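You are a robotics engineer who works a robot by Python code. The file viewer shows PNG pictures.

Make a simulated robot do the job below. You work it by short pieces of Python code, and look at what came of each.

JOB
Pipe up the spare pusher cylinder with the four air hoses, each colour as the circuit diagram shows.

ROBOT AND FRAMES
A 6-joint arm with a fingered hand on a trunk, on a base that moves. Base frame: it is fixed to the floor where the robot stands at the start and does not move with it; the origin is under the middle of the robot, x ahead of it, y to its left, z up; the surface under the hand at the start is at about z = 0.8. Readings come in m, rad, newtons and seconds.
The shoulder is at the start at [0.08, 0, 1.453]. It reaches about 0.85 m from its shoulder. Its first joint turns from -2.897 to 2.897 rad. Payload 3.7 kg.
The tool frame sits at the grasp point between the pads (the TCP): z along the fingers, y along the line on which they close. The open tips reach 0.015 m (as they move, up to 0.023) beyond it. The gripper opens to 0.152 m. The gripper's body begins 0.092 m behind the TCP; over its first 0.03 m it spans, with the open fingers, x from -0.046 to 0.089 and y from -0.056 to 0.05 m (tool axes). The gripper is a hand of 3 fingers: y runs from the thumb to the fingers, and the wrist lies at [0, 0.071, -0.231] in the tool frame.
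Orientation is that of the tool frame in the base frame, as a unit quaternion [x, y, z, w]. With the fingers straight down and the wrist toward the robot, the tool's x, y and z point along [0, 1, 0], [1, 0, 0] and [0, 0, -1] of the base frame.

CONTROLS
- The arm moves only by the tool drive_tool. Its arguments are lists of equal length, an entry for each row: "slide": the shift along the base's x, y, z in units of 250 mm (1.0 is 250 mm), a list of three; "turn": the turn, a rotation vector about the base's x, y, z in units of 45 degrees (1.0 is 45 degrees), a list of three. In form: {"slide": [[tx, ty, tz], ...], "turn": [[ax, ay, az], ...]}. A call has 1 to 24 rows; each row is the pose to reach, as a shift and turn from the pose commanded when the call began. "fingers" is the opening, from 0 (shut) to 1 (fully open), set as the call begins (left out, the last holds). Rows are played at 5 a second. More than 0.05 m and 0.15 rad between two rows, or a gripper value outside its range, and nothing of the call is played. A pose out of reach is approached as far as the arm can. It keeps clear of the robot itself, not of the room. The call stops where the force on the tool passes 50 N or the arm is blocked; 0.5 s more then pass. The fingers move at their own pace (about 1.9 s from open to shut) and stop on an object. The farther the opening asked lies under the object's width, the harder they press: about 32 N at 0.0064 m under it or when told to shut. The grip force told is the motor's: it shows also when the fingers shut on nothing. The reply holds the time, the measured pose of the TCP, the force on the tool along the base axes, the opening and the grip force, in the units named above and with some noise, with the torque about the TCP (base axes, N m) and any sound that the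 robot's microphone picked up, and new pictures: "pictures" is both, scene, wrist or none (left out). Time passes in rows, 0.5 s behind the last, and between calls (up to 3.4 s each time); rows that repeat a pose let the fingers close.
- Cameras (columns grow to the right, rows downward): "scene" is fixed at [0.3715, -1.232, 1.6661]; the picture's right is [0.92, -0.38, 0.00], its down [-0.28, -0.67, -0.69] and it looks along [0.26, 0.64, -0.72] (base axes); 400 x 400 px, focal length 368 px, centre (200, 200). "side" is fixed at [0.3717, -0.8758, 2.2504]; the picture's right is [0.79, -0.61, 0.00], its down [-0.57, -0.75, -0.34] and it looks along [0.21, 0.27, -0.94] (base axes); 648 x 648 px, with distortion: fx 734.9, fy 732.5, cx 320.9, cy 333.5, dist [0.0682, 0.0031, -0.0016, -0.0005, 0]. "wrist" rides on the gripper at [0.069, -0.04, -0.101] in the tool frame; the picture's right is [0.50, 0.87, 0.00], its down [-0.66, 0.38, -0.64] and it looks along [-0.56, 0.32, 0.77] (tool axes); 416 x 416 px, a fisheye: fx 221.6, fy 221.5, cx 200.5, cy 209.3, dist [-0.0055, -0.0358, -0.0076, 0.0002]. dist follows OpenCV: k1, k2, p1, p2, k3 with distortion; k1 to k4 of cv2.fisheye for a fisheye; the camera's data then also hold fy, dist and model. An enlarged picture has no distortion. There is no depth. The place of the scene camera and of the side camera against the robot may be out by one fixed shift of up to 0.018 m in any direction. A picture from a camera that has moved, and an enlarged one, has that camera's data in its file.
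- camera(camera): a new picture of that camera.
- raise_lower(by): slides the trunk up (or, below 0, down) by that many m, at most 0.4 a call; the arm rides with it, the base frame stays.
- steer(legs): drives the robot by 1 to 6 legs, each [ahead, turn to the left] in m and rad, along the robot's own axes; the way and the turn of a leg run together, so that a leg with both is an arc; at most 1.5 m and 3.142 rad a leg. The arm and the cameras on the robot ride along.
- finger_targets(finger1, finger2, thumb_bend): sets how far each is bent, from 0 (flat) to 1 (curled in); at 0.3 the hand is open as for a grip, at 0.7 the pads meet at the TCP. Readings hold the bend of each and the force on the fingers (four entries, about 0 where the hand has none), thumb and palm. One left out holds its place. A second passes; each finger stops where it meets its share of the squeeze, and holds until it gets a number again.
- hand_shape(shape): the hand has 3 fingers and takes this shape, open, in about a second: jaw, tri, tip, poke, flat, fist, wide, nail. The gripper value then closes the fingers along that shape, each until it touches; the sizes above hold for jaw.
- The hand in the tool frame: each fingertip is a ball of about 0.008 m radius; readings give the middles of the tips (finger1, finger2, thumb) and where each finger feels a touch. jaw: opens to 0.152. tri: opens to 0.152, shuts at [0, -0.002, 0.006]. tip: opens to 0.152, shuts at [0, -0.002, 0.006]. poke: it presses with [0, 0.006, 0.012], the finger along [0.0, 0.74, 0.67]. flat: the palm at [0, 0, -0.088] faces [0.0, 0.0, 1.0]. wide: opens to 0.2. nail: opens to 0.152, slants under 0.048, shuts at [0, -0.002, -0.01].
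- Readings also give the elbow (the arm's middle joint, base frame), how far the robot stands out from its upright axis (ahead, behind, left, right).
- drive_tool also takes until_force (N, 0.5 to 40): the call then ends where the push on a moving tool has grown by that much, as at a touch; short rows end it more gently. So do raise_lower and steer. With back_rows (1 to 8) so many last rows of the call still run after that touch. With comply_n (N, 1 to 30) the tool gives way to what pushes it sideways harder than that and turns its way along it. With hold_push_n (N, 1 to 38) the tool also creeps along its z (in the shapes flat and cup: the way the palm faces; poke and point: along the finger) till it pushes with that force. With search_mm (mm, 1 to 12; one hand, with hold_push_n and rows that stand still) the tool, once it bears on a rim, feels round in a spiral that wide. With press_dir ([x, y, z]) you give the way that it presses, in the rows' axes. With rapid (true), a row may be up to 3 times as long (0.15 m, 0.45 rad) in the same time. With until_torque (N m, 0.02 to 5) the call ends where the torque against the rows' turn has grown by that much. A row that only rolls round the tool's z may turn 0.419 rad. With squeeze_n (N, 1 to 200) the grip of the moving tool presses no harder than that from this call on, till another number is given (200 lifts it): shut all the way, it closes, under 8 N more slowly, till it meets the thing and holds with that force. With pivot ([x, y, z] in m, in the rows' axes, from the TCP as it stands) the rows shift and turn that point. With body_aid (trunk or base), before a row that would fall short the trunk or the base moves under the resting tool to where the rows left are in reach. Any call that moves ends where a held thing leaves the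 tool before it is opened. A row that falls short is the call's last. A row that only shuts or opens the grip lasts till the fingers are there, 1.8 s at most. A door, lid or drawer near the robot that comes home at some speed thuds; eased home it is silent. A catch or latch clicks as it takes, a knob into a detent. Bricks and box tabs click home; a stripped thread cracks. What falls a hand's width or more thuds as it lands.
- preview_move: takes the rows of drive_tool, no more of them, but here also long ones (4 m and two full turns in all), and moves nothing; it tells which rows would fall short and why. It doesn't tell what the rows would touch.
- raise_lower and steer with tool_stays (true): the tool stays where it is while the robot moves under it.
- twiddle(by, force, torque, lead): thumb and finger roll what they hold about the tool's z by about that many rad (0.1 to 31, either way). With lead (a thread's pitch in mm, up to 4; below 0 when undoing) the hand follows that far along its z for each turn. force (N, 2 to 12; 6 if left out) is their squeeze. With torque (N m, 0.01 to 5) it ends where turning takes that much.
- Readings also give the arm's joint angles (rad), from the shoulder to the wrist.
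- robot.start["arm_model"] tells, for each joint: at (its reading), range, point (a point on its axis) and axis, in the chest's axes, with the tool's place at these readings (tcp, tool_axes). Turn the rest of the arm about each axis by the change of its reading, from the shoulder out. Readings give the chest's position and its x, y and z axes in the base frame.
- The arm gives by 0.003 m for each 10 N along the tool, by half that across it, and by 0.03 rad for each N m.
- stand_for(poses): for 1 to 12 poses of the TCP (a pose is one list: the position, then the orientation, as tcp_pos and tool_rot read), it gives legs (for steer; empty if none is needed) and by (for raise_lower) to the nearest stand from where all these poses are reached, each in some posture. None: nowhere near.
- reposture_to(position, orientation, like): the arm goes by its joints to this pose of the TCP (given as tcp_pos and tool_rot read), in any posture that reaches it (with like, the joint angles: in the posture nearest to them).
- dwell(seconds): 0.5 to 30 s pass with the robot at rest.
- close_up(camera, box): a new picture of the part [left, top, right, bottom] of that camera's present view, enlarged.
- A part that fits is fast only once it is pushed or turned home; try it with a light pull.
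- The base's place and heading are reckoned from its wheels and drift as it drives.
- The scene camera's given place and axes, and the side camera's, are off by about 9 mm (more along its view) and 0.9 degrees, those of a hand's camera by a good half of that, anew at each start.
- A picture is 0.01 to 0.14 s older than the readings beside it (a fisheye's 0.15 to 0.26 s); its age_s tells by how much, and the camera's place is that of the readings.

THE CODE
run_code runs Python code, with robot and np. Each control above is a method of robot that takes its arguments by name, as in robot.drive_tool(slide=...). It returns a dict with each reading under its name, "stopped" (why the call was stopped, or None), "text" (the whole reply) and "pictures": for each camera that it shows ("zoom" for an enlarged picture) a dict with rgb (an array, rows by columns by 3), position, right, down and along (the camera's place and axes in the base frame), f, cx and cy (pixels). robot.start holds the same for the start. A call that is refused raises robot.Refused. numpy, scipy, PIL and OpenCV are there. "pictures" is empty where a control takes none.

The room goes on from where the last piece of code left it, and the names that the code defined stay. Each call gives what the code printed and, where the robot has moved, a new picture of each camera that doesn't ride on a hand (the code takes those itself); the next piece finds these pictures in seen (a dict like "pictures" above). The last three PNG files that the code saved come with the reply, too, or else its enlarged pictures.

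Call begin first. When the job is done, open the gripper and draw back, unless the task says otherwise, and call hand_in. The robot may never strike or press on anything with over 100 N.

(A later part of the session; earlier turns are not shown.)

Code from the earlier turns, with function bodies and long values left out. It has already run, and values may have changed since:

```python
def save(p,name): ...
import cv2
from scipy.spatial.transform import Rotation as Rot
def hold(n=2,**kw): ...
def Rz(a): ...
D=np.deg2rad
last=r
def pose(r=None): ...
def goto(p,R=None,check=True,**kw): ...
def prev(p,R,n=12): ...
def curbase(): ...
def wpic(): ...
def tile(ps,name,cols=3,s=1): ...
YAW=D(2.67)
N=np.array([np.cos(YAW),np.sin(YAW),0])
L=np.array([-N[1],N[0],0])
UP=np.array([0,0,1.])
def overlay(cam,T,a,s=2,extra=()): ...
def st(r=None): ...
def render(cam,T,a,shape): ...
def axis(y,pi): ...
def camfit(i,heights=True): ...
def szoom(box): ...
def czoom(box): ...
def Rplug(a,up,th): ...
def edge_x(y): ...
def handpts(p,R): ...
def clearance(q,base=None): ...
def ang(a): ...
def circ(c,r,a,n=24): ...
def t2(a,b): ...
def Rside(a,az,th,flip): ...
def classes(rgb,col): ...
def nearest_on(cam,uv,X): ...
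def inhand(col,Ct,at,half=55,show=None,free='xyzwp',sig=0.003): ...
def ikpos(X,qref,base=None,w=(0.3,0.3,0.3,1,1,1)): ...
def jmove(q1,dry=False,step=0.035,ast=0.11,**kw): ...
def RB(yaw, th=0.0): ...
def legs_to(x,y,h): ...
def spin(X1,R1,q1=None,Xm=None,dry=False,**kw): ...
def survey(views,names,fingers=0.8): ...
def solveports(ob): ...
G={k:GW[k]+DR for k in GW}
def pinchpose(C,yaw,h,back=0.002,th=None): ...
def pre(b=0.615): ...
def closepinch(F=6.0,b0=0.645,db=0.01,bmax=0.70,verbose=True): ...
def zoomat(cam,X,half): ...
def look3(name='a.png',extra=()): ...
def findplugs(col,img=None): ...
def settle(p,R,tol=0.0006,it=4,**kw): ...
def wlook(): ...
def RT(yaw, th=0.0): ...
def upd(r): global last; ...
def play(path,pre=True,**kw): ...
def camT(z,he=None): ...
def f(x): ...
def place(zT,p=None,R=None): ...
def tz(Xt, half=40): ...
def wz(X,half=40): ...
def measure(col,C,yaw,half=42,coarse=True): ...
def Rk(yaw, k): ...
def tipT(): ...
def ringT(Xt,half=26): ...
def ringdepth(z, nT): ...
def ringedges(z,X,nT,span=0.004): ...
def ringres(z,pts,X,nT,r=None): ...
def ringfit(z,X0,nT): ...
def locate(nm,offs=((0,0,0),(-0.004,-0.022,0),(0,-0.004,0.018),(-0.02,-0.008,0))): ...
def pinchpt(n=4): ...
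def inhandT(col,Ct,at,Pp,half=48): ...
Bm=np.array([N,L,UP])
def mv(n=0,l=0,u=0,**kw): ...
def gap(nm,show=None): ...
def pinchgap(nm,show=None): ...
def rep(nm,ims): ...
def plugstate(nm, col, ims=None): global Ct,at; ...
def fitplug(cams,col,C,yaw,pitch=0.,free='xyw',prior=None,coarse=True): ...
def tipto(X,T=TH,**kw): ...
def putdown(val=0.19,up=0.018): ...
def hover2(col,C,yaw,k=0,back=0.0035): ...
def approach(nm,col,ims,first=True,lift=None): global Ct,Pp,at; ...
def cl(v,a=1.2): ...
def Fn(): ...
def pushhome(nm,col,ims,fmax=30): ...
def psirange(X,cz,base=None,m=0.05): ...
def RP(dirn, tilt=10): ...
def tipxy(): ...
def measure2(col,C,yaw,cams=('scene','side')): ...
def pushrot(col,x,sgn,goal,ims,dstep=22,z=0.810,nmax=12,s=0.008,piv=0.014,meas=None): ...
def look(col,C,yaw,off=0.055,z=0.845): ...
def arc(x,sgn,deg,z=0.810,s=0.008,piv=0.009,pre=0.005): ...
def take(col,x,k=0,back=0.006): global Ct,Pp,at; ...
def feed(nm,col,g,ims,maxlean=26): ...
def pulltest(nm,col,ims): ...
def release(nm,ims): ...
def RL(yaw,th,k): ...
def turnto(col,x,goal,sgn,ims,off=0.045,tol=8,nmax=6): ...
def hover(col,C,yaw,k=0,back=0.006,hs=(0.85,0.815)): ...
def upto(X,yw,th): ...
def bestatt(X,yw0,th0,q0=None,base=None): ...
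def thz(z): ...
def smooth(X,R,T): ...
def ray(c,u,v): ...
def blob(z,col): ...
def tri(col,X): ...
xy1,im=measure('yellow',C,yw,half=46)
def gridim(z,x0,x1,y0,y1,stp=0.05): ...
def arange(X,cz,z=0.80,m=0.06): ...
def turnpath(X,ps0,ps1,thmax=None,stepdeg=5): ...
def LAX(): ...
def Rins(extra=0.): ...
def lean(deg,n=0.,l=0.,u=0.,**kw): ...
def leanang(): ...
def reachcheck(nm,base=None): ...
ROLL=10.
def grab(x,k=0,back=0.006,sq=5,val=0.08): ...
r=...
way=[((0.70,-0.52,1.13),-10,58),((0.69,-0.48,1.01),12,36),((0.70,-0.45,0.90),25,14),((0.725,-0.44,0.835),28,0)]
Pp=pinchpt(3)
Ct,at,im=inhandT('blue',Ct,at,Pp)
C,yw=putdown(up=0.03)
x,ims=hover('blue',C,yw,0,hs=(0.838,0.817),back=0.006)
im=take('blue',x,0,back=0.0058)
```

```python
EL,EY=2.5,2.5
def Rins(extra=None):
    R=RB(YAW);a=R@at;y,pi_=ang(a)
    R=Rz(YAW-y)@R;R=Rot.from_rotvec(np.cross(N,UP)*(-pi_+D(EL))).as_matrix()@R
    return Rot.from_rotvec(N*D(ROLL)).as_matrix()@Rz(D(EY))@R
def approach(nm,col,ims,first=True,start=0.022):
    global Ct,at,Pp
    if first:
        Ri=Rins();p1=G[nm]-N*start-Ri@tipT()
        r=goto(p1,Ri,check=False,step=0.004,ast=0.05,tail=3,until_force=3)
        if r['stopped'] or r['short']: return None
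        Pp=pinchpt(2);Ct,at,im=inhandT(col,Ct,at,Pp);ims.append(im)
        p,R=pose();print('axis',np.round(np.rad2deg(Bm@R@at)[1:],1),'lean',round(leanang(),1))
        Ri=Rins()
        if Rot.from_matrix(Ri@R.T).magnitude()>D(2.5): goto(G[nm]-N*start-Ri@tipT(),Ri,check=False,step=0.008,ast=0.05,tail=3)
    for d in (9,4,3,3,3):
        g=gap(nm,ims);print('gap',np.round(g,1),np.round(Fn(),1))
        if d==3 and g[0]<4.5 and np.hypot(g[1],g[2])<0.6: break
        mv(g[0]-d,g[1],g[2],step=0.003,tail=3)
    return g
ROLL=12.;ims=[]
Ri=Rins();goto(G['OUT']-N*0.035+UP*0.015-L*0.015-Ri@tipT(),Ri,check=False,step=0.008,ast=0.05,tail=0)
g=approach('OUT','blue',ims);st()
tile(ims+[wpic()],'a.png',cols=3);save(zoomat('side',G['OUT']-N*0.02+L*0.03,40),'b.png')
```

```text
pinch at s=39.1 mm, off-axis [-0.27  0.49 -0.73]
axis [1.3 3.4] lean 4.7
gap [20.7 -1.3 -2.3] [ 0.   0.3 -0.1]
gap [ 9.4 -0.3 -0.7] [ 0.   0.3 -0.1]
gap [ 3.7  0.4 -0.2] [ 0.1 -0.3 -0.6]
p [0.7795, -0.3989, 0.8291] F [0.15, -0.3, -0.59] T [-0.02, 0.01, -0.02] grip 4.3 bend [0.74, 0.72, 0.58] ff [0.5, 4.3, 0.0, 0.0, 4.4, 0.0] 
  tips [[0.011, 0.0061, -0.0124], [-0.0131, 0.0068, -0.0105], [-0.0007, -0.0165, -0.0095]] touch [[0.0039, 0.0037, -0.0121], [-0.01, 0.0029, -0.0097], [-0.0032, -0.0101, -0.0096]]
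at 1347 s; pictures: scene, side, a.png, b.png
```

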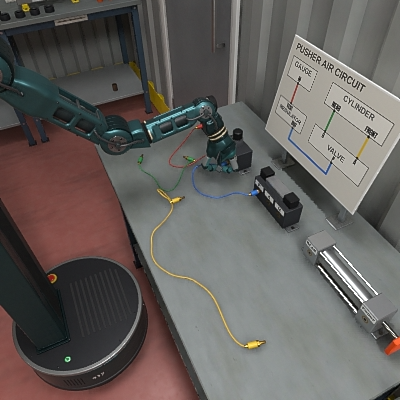

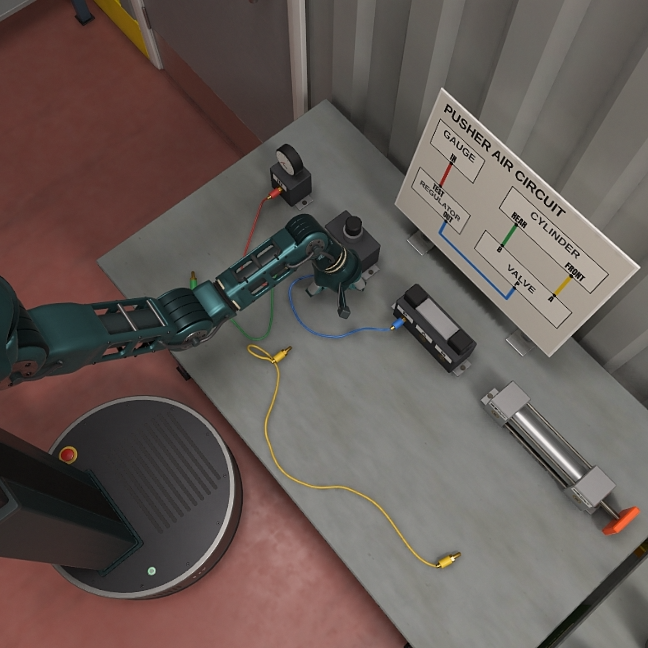

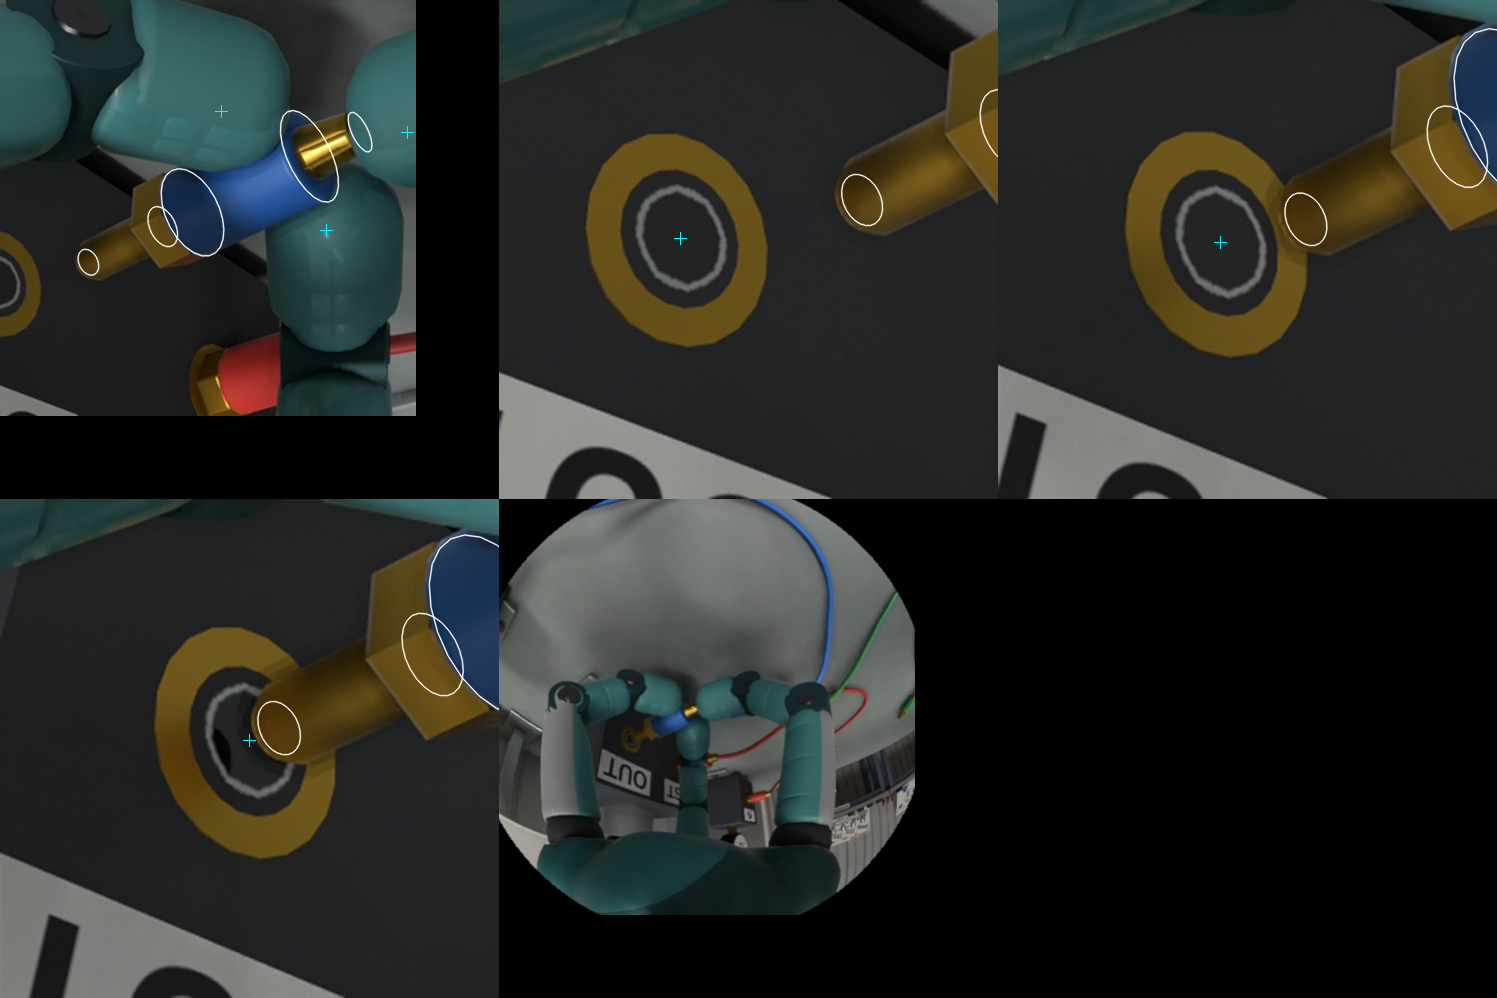

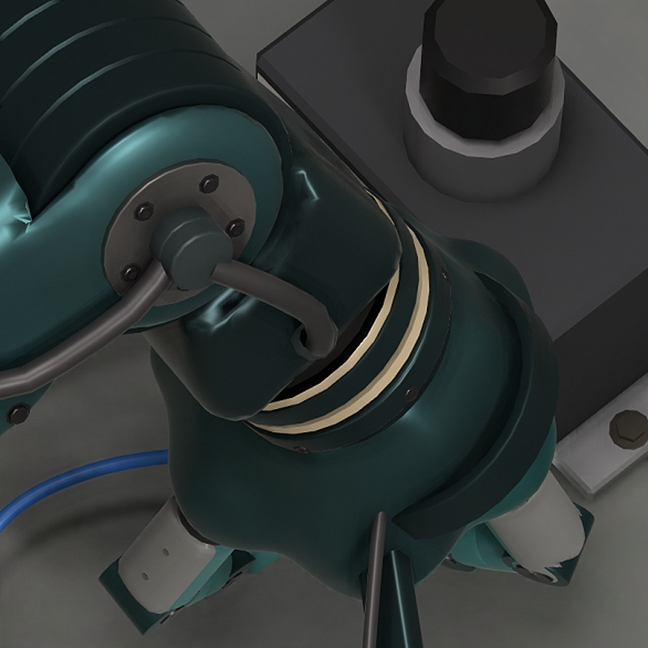

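```python
ims=[]
ok=feed('OUT','blue',g,ims,maxlean=27);st()
tile(ims,'a.png',cols=3)
```

```text
depth 1.1 err at face [-0.1 -1.6] axis deg [2.6 1.8] pinch s 39.0 ring-pinch [37.9  1.2  1.9] F [ 0.3  0.  -0.2] ff [0.6 4.5 4.3]
  depth 3.9 err at face [ 0.2 -1.7] axis deg [3.1 2.8] pinch s 38.7 ring-pinch [34.7  1.1  2.6] F [-1.6  0.6 -0.2] ff [0.8 5.3 4.1]
  depth 5.1 err at face [-0.5 -1.8] axis deg [0.9 2. ] pinch s 39.2 ring-pinch [34.1  0.2  1.4] F [-1.5  0.3 -0.8] ff [0.9 4.4 4.3]
   lean 11.1 [-0.01, 0.02, -0.01]
  depth 9.2 err at face [-0.9 -1.2] axis deg [0.9 2.6] pinch s 42.2 ring-pinch [33.   0.2  0.5] F [-3.6 -0.2 -1.1] ff [2.  4.6 4.3]
   lean 17.2 [0.0, 0.02, 0.0]
  depth 10.7 err at face [-0.2 -0.5] axis deg [1.8 2.9] pinch s 41.9 ring-pinch [31.3 -0.   0.1] F [-4.3  0.5 -1.4] ff [4.6 9.5 8.1]
   lean 23.2 [-0.03, 0.03, 0.01]
  depth 10.2 err at face [-0.4 -0.4] axis deg [0.9 3.4] pinch s 40.0 ring-pinch [29.8 -0.2  0.3] F [-6.5  0.9 -1.3] ff [ 6.  10.1  8.1]
   lean 26.9 [0.01, -0.01, 0.04]
p [0.7971, -0.3958, 0.8275] F [-6.53, 0.6, -1.3] T [0.01, -0.01, 0.04] grip 7.9 bend [0.75, 0.72, 0.58] ff [6.0, 10.1, 0.0, 0.0, 8.1, 0.0] 
  tips [[0.0095, 0.0058, -0.0127], [-0.0119, 0.0077, -0.0099], [0.0, -0.0152, -0.0099]] touch [[0.0047, 0.0026, -0.0109], [-0.0092, 0.0009, -0.0048], [-0.0024, -0.0098, -0.0087]]
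at 1358 s; pictures: scene, side, a.png
```

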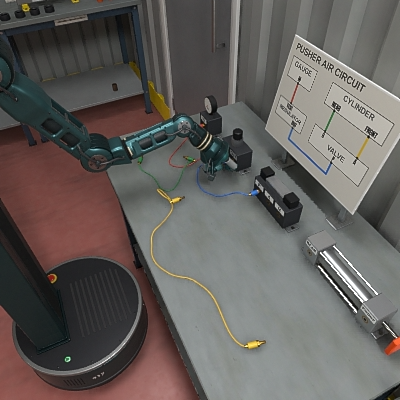

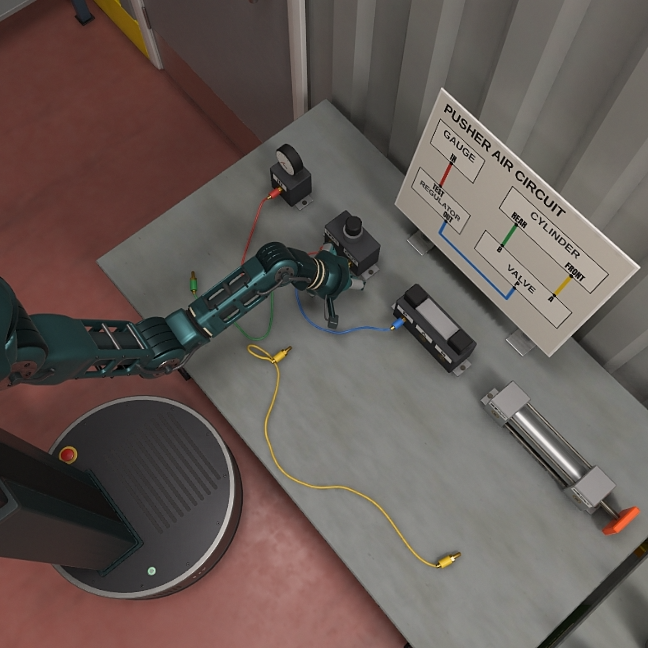

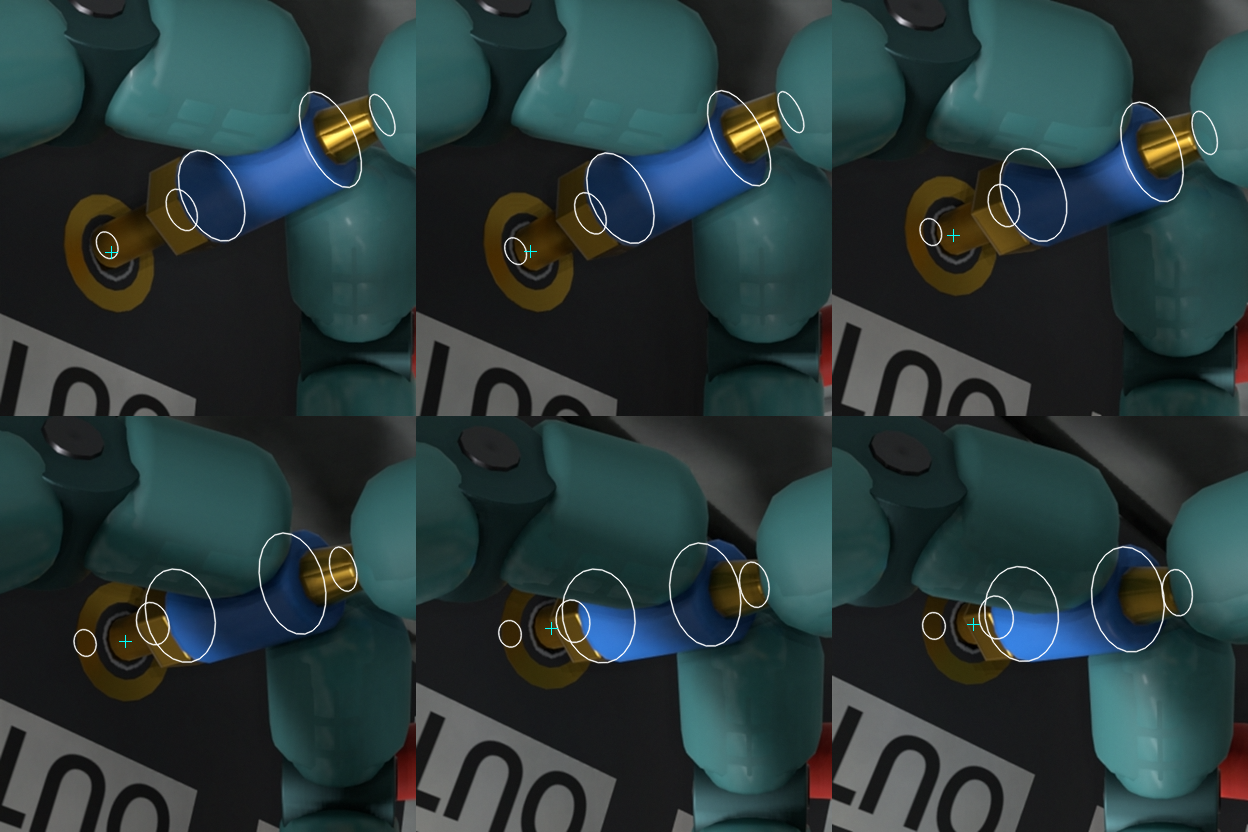

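```python
def pulltest(nm,col,ims):
    mv(1.2,step=0.0006,tail=2);print('bottom',np.round(Fn(),1),last['tcp_pos']);p0=np.array(last['tcp_pos'])
    for i in range(8):
        f=-Fn()[0]
        if f<9: break
        mv(-min(5,(f-6)/2.0),step=0.0015,tail=3)
    upd(hold(4,fingers=0.085,squeeze_n=6));print('eased',np.round(Fn(),1),last['finger forces'],last['tcp_pos'])
    for i in range(9):
        mv(-1.4,step=0.0007,tail=3);F=Fn();print(np.round(F,1),last['tcp_pos'],np.array(last['finger forces'])[[0,1,4]])
        if F[0]>2.6 or (p0-last['tcp_pos'])@N>0.007: break
    plugstate(nm,col,ims);return F[0]>2.6
ims=[]
snap=pushhome('OUT','blue',ims,fmax=36)
if snap: print(pulltest('OUT','blue',ims))
tile(ims+[zoomat('scene',G['OUT']-N*0.03+[0,0,0.01],22)],'a.png',cols=3)
```

```text
[-9.3  0.4 -0.7] Tz 0.0 [0.7971, -0.3957, 0.8278] [11.3 13.4 13. ]
[-11.3   1.2  -0.7] Tz -0.01 [0.7973, -0.3958, 0.8276] [12.  14.2 13.1]
[-13.5   1.    0.2] Tz -0.01 [0.7976, -0.3958, 0.8274] [13.1 14.7 13.4]
[-16.9   2.3  -0.5] Tz 0.05 [0.7976, -0.3951, 0.8271] [16.6 20.1 17.9]
[-19.7   2.2   0.8] Tz -0.01 [0.798, -0.3951, 0.8267] [18.2 20.7 18.5]
[-22.4   1.9   1.5] Tz 0.03 [0.7986, -0.3966, 0.8268] [19.6 21.4 19.4]
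[-23.9   2.3   1.8] Tz 0.01 [0.7989, -0.3967, 0.8266] [20.2 22.4 19.8]
[-26.6   2.    1.8] Tz 0.02 [0.7999, -0.397, 0.8279] [21.  23.8 21.1]
[-28.4   2.4   2. ] Tz 0.02 [0.8002, -0.397, 0.8278] [21.4 25.2 21.6]
[-32.6   3.2   1.5] Tz 0.03 [0.7995, -0.3956, 0.826] [22.2 27.1 22.3]
[-34.9   3.7   2. ] Tz 0.01 [0.7998, -0.3957, 0.826] [22.9 28.4 22.6]
[-37.2   2.9   2.5] Tz 0.04 [0.7999, -0.396, 0.827] [23.7 29.3 23.6]
  depth 13.9 err at face [ 0.9 -0.9] axis deg [4.2 2.3] pinch s 40.3 ring-pinch [26.4  0.3  1.4] F [-37.2   2.9   2.5] ff [23.7 29.3 23.6]
at 1373 s; pictures: scene, side, a.png
```

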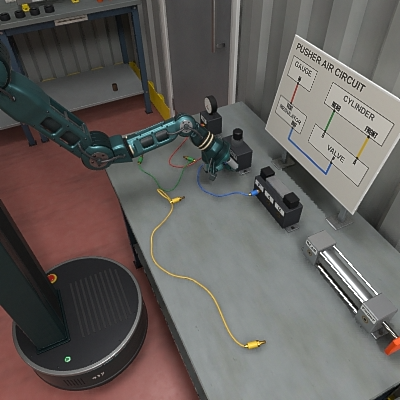

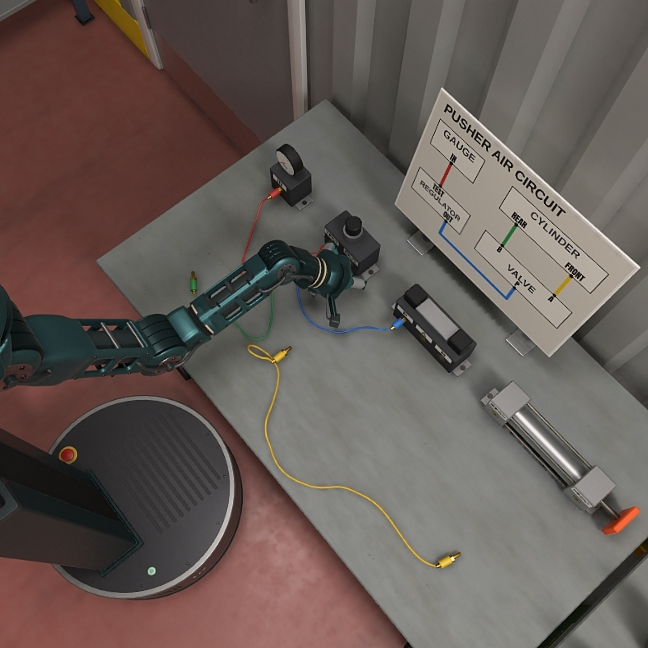

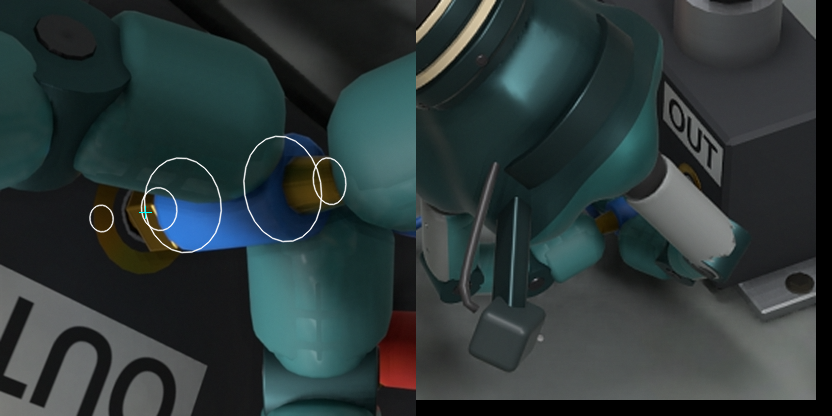

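```python
ims=[];snap=False
for i in range(6):
    F=Fn();side=np.hypot(F[1],F[2])
    if side>1.2: r=mv(0,cl(F[1]*0.45,1.5),cl(F[2]*0.45,1.5),step=0.0006,tail=3)
    elif -F[0]<42: r=mv(1.2,step=0.0006,tail=3)
    else: break
    snap=snap or 'snap' in r['text'];print(np.round(Fn(),1),r['ft_torque'],r['tcp_pos'],np.array(r['finger forces'])[[0,1,4]])
    if snap: break
plugstate('OUT','blue',ims)
tile(ims,'a.png',cols=3)
```

```text
>> heard: snap
[-27.9   1.9   2. ] [-0.02, -0.21, -0.11] [0.8054, -0.3945, 0.8266] [23.1 22.4 23.5]
  depth 16.1 err at face [ 1.7 -0.8] axis deg [ 6.7 -1.4] pinch s 38.2 ring-pinch [22.  -0.3 -0.3] F [-27.9   1.9   2. ] ff [23.1 22.4 23.5]
at 1374 s; pictures: scene, side, a.png
```

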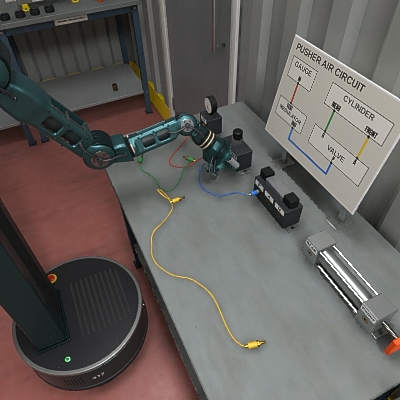

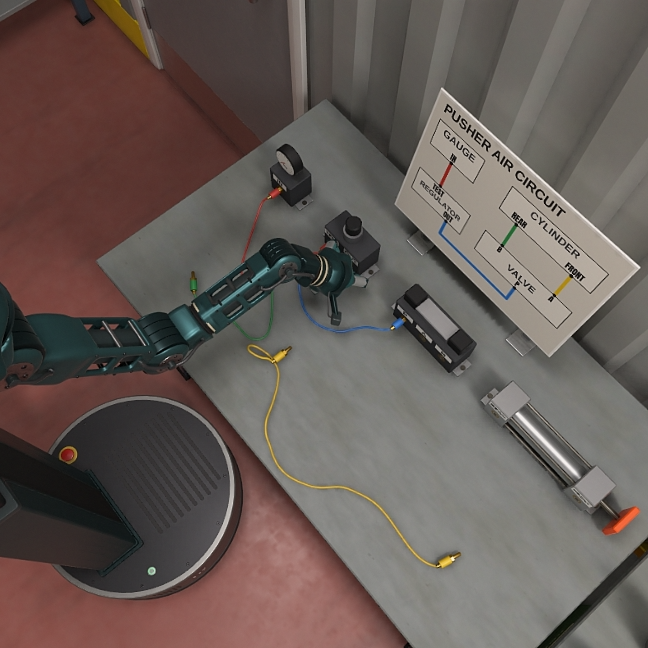

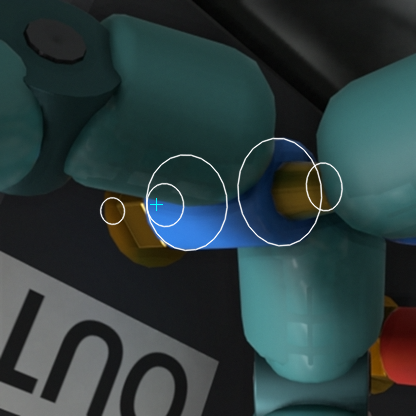

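```python
def pushhome(nm,col,ims,fmax=40):
    snap=False;sq=0
    for i in range(26):
        F=Fn();f=-F[0]
        if sq==0: upd(hold(3,fingers=0.06,squeeze_n=13));sq=13
        elif sq==13 and f>12: upd(hold(3,fingers=0.05,squeeze_n=18));sq=18
        l=cl(F[1]*0.4,1.0) if abs(F[1])>0.9 else 0;u=cl(F[2]*0.4,1.0) if abs(F[2])>0.9 else 0
        r=mv(1.6 if np.hypot(F[1],F[2])<2.5 else 0.4,l,u,step=0.0008,tail=3);snap=snap or 'snap' in r['text']
        print(np.round(Fn(),1),'Tz',r['ft_torque'][2],r['tcp_pos'],np.array(r['finger forces'])[[0,1,4]])
        if snap or -Fn()[0]>fmax or abs(r['ft_torque'][2])>0.25 or r['stopped']: break
    plugstate(nm,col,ims);return snap
ims=[]
print(pulltest('OUT','blue',ims))
release('OUT',ims)
tile(ims,'a.png',cols=3)
```

```text
bottom [-29.5   1.5   3. ] [0.8054, -0.3945, 0.8265]
eased [-0.7 -0.4  0.5] [0.0, 2.1, 0.1, 0.1, 2.9, 0.0] [0.8034, -0.3952, 0.8289]
[-2.5 -0.9  0.8] [0.8052, -0.3959, 0.8286] [0.1 5.1 6. ]
[ 1.  -1.2  1.8] [0.804, -0.3953, 0.8282] [0.1 5.2 6.1]
[ 2.9 -1.2  1. ] [0.8038, -0.3953, 0.828] [0.  5.2 6.5]
  depth 14.9 err at face [ 1.3 -0.7] axis deg [ 4.7 -2. ] pinch s 38.4 ring-pinch [23.4 -0.6 -1.3] F [ 2.9 -1.2  1. ] ff [0.  5.2 6.5]
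True
[ 0.7 -0.3  0.2] [0.1, 0.0, 0.0, 0.1, 0.0, 0.0]
[-0.1  0.3  0.1] [0.0, 0.0, 0.0, 0.0, 0.0, 0.0]
p [0.7707, -0.3967, 0.8875] F [-0.35, -0.14, -0.09] T [0.0, 0.03, -0.01] grip 0.1 bend [0.67, 0.67, 0.53] ff [0.0, 0.1, 0.0, 0.1, 0.1, 0.1] 
  tips [[0.0205, 0.0123, -0.0097], [-0.0211, 0.0118, -0.0099], [-0.0005, -0.0248, -0.0097]] touch None
at 1392 s; pictures: scene, side, a.png
```

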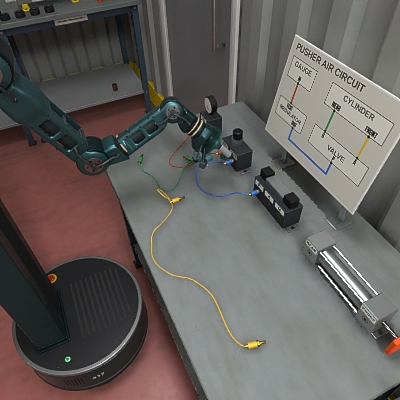

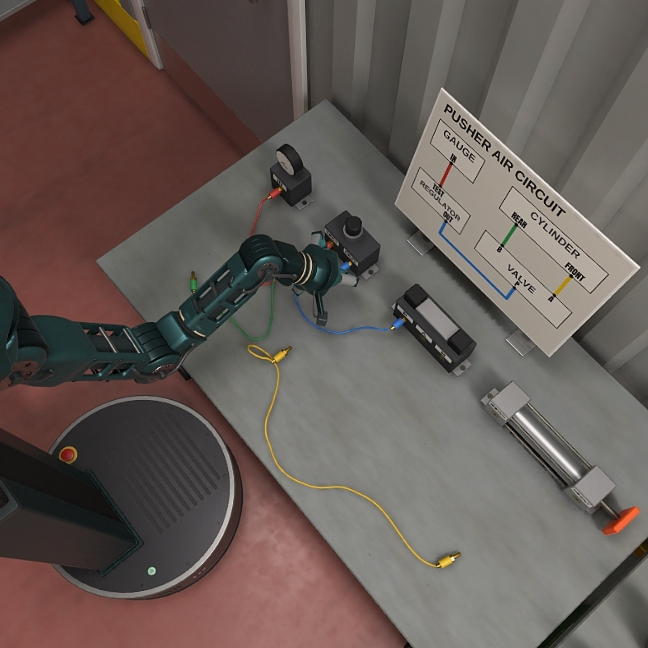

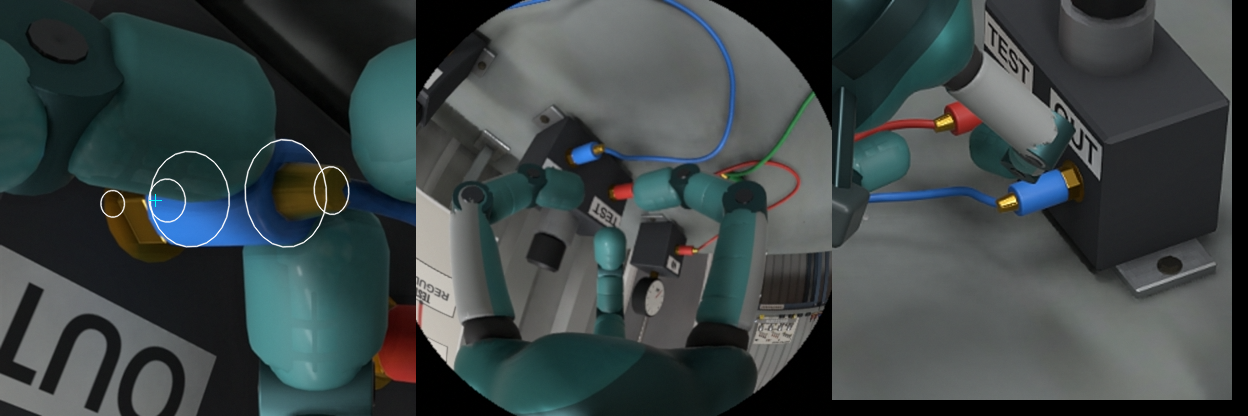

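```python
ROLL=0.
goto([0.68,-0.44,0.89],RB(D(3),D(8)),check=False,tail=0,fingers=0.3)
upd(robot.raise_lower(by=0.03))
x,ims=hover('yellow',xy1[:3],xy1[3],0,hs=(0.86,0.825))
tile(ims+[wpic(),zoomat('scene',x[:3],33)],'a.png',cols=2)
```

```text
[ 0.5909 -0.4636  0.8086  0.0428  0.    ] 2.5
[ 0.5901 -0.4628  0.8086  0.0314  0.    ] 1.8
at 1399 s; pictures: scene, side, a.png
```

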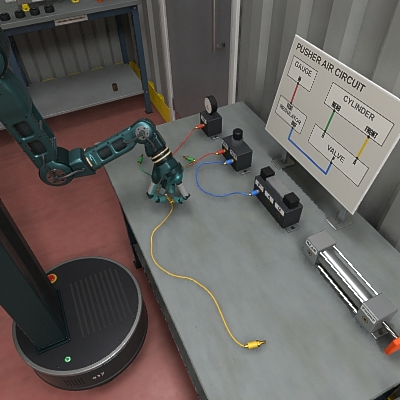

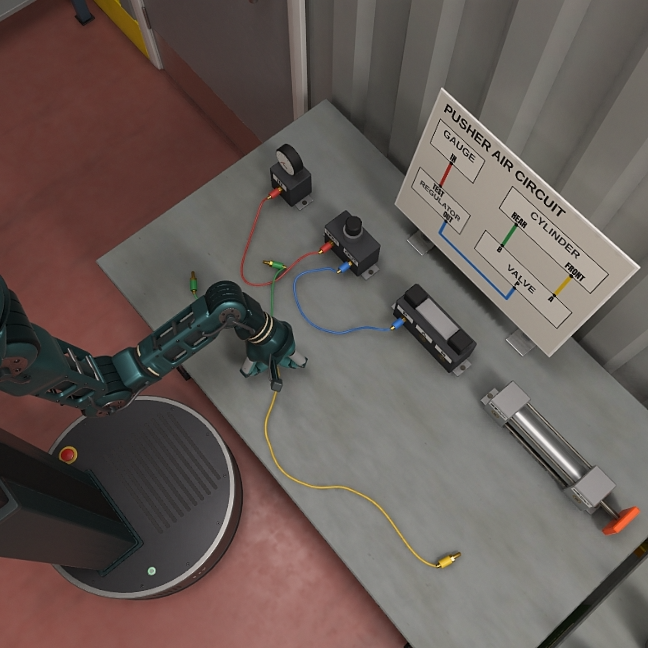

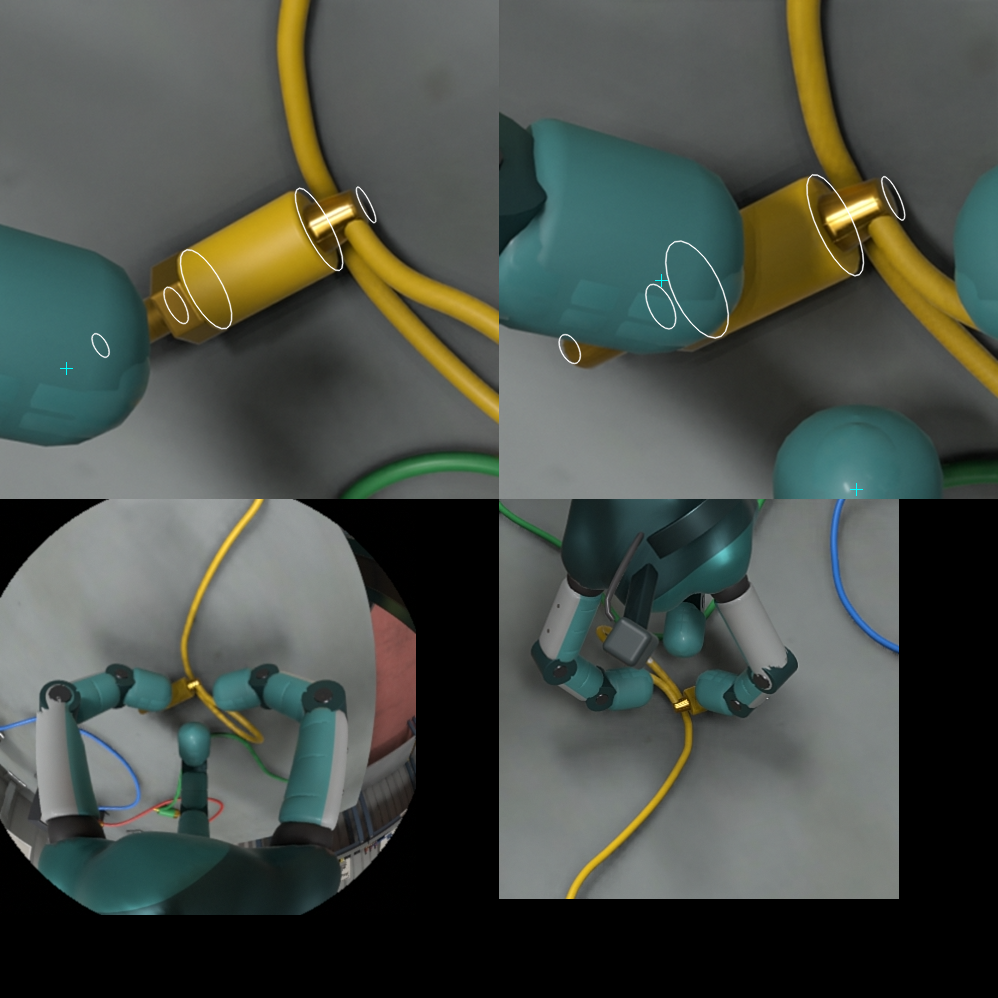

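```python
im=take('yellow',x,0,back=0.0048)
tile([im,wpic(),zoomat('scene',x[:3],33)],'a.png',cols=3)
```

```text
STOPPED: stopped in row 6: the force on the tool changed by as much as was asked; the commanded pos
p [0.5781, -0.464, 0.7968] F [-0.02, 0.13, 2.82] T [0.07, 0.0, 0.0] grip 0.0 bend [0.68, 0.68, 0.54] ff [0.6, 2.3, 0.0, 0.0, 0.2, 0.0] 
  tips [[0.0199, 0.0108, -0.0108], [-0.0203, 0.0107, -0.0102], [-0.0003, -0.0226, -0.0101]] touch [[0.0197, 0.0107, -0.0016], [-0.0192, 0.0115, -0.0016], None]
tilt [0. 0.]
p [0.5787, -0.4658, 0.7962] F [0.24, 0.26, 2.18] T [0.0, -0.02, 0.02] grip 4.5 bend [0.73, 0.73, 0.57] ff [0.0, 4.7, 0.0, 0.1, 5.5, 0.0] 
  tips [[0.0119, 0.007, -0.0125], [-0.013, 0.0065, -0.0105], [0.0, -0.0161, -0.0113]] touch [None, [-0.0101, 0.0036, -0.0089], [-0.0023, -0.0127, -0.0093]]
p [0.5778, -0.4646, 0.8269] F [-0.1, -0.8, -0.7] T [0.01, 0.01, 0.04] grip 5.2 bend [0.73, 0.73, 0.57] ff [0.0, 3.4, 0.1, 0.0, 3.9, 0.0] 
  tips [[0.0119, 0.007, -0.0125], [-0.013, 0.0065, -0.0105], [0.0, -0.0161, -0.0113]] touch [None, [-0.0087, 0.0017, -0.0099], [-0.0026, -0.0108, -0.012]]
pinch at s=37.4 mm, off-axis [-0.03  0.03 -0.19]
in hand [-1.156  -4.9801]
at 1408 s; pictures: scene, side, a.png
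```

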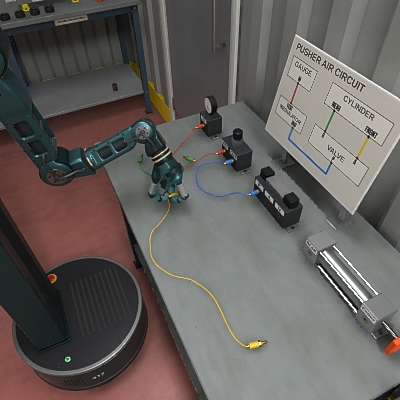

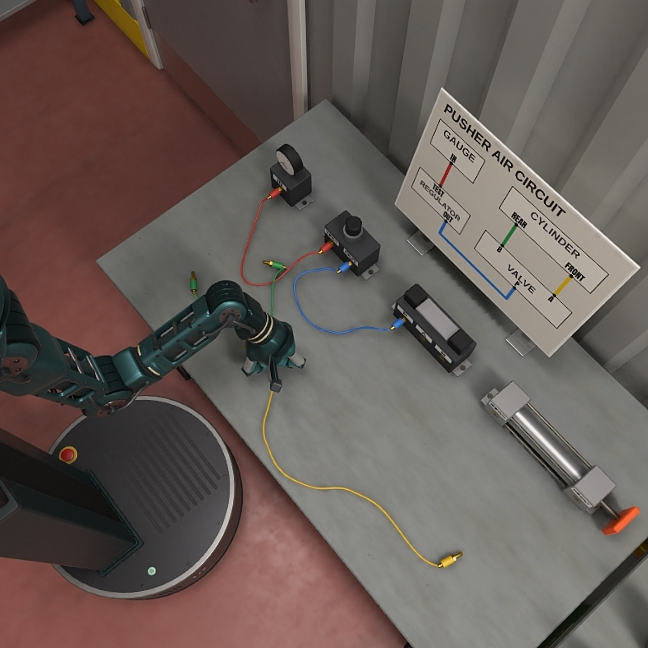

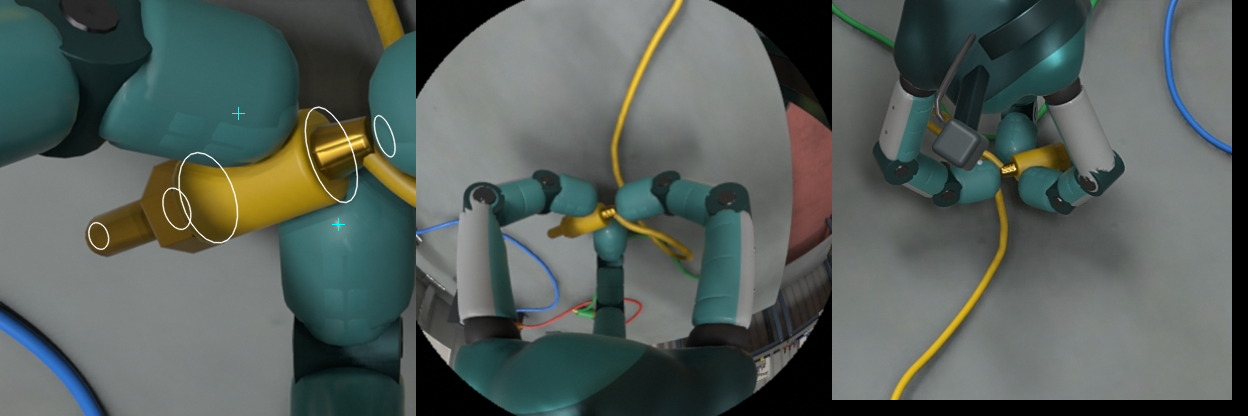

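```python
ims=[]
for X,yw,th in [((0.59,-0.49,0.93),-8,20),((0.62,-0.56,1.0),-15,34),((0.68,-0.60,0.91),-5,14)]:
    t=prev(X,RB(D(yw),D(th)))
    if 'every row' not in t: print(t);break
    smooth(X,RB(D(yw),D(th)),2);ims.append(zoomat('scene',np.array([0.62,-0.58,0.88]),66))
Pp=pinchpt(3);Ct,at,im=inhandT('yellow',Ct,at,Pp);print('in hand',np.rad2deg(ang(RB(0)@at)))
ROLL=12.;EL,EY=2.,0.
for cz in (1.30,1.24,1.19):
    b=list(curbase());b[3]=cz;print(cz);reachcheck('A',b)
tile(ims+[im,wpic()],'a.png')
```

```text
pinch at s=38.0 mm, off-axis [-0.17  0.2  -0.33]
in hand [-0.926  -7.5021]
1.3
0 [([0.53, 0.69, 0.0, 1.01, -0.11, -1.07, -2.53], np.float64(0.47))] low 0.014
0 [([0.49, 0.9, 0.0, 0.58, -0.17, -0.86, -2.44], np.float64(0.55))] low 0.014
15 [([0.53, 0.67, 0.0, 0.95, -0.06, -0.77, -2.41], np.float64(0.59))] low 0.006
28 [([0.55, 0.57, 0.0, 1.01, 0.0, -0.55, -2.34], np.float64(0.66))] low -0.004
1.24
0 [([0.53, 0.71, 0.0, 1.2, -0.1, -1.27, -2.56], np.float64(0.45))] low 0.014
0 [([0.49, 0.87, 0.0, 0.88, -0.14, -1.12, -2.49], np.float64(0.51))] low 0.014
15 [([0.53, 0.68, 0.0, 1.16, -0.05, -1.0, -2.42], np.float64(0.58))] low 0.006
28 [([0.55, 0.57, 0.0, 1.24, 0.0, -0.78, -2.34], np.float64(0.66))] low -0.004
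1.19
0 [([0.53, 0.76, 0.0, 1.3, -0.1, -1.42, -2.57], np.float64(0.43))] low 0.014
0 [([0.49, 0.9, 0.0, 1.01, -0.13, -1.28, -2.51], np.float64(0.49))] low 0.014
15 [([0.53, 0.71, 0.0, 1.29, -0.05, -1.15, -2.43], np.float64(0.57))] low 0.006
28 [([0.55, 0.6, 0.0, 1.38, 0.0, -0.94, -2.34], np.float64(0.66))] low -0.004
at 1417 s; pictures: scene, side, a.png
```

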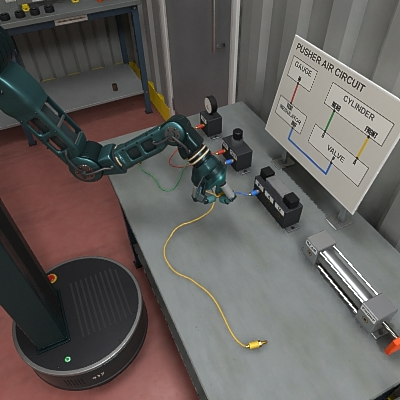

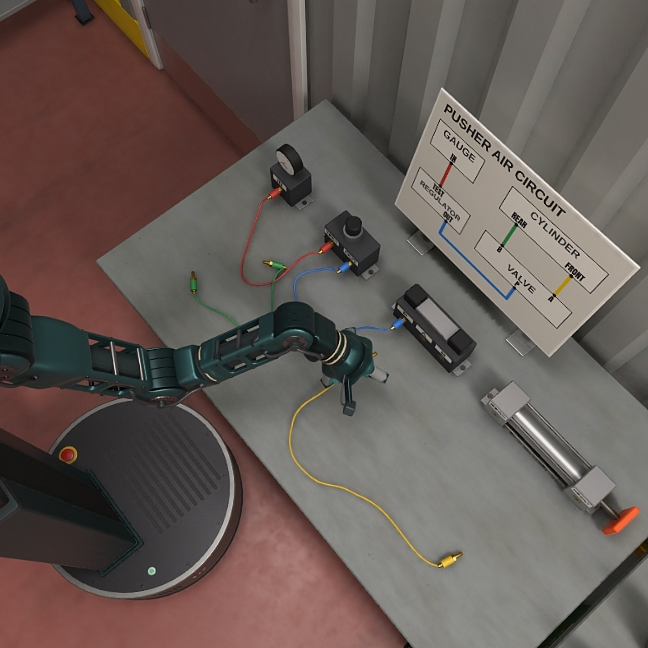

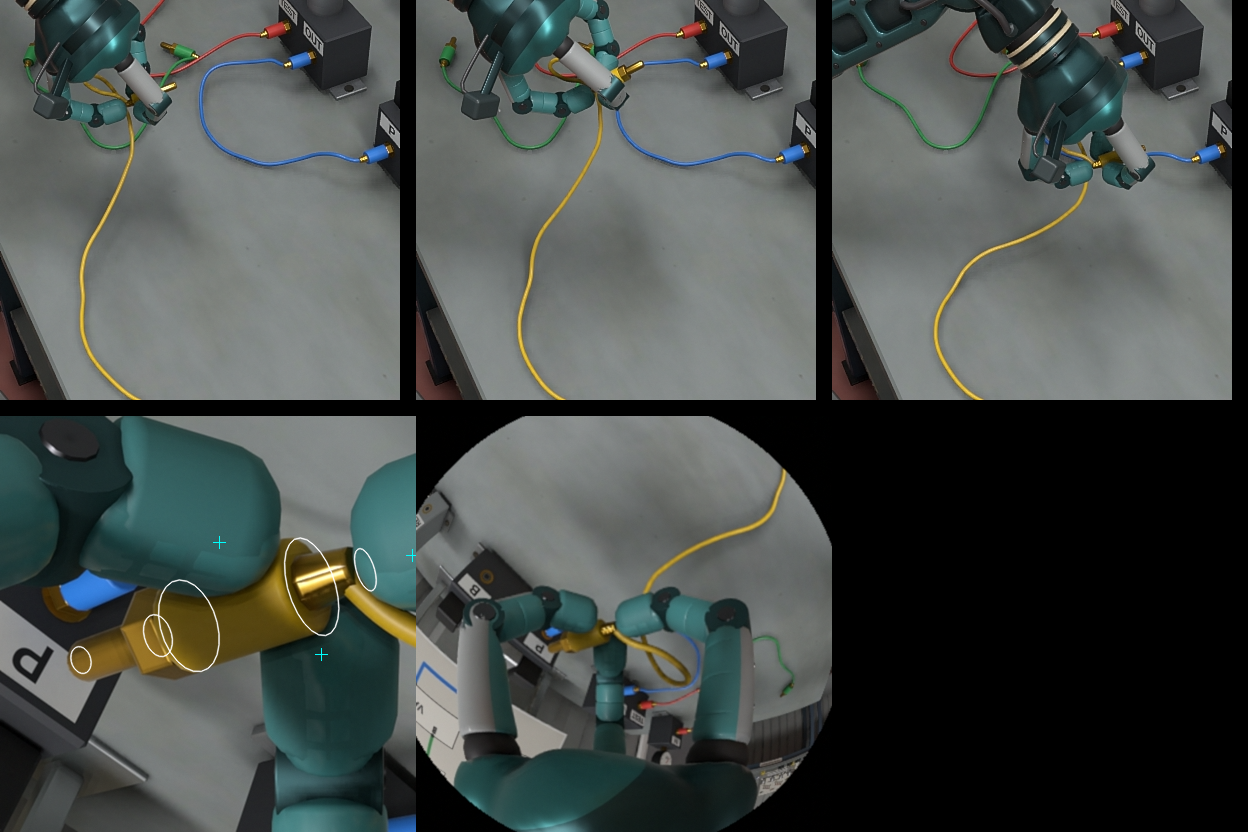

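```python
def hosemask(v,col,T,a):
    sl,br,wt=classes(v['rgb'],col);ms,mb=render(v,T,a,sl.shape);ppm=v['f']/((T-a*0.04-v['position'])@v['along'])*0.001
    k=lambda r:cv2.getStructuringElement(cv2.MORPH_ELLIPSE,(2*int(r*ppm)+1,)*2)
    out=(((sl+br)>0)&(cv2.dilate(((ms+mb)>0.3).astype(np.uint8),k(2.2))==0)).astype(np.uint8)
    out=cv2.morphologyEx(out,cv2.MORPH_OPEN,k(0.5))
    return 1-cv2.dilate(out,k(3.0))
def inhandT(col,Ct,at,Pp,half=52):
    v=tz(Ct+at*0.006,half)
    def prior(x):
        a=axis(x[3],x[4]);d=Pp-x[:3];d=d-a*(d@a);return float(((d/0.0004)**2).sum()+(((x[:3]-Ct)/0.006)**2).sum())
    x,T,a=fitplug([v],col,Ct,*ang(at),free='xyzwp',coarse=True,prior=prior)
    for i in range(2):
        v['mask']=hosemask(v,col,T,a);x,T,a=fitplug([v],col,x[:3],x[3],x[4],free='xyzwp',coarse=False,prior=prior)
    d=Pp-x[:3];print('pinch at s=%.1f mm, off-axis'%((0.0332-d@a)*1000),np.round((d-a*(d@a))*1000,2))
    im=overlay(v,T,a,1.0,np.array(last['fingertips']));im[v['mask']==0]//=2
    return x[:3],a,im
ims=[]
upd(robot.raise_lower(by=-0.05,tool_stays=True))
smooth((0.72,-0.635,0.87),Rot.from_rotvec(N*D(12)).as_matrix()@RB(YAW,D(3)),1.6)
Pp=pinchpt(4)
for i in range(2):
    Ct,at,im=inhandT('yellow',Ct,at,Pp);print('in hand',np.rad2deg(ang(RB(0)@at)));ims.append(im)
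p,R=pose();z=zoomat('scene',p+R@Ct,12);ims.append(overlay(z,p+R@tipT(),R@at,1.0))
sl,br,wt=classes(tz(Ct+at*0.006,52)['rgb'],'yellow');ims.append((np.dstack([sl,br,wt])*255).astype(np.uint8))
tile(ims,'a.png',cols=2,s=1.5)
```

```text
pinch at s=38.3 mm, off-axis [-0.2   0.25 -0.36]
in hand [-0.6953 -7.5292]
pinch at s=38.2 mm, off-axis [-0.2   0.24 -0.35]
in hand [-0.9907 -7.2952]
at 1422 s; pictures: scene, side, a.png
```

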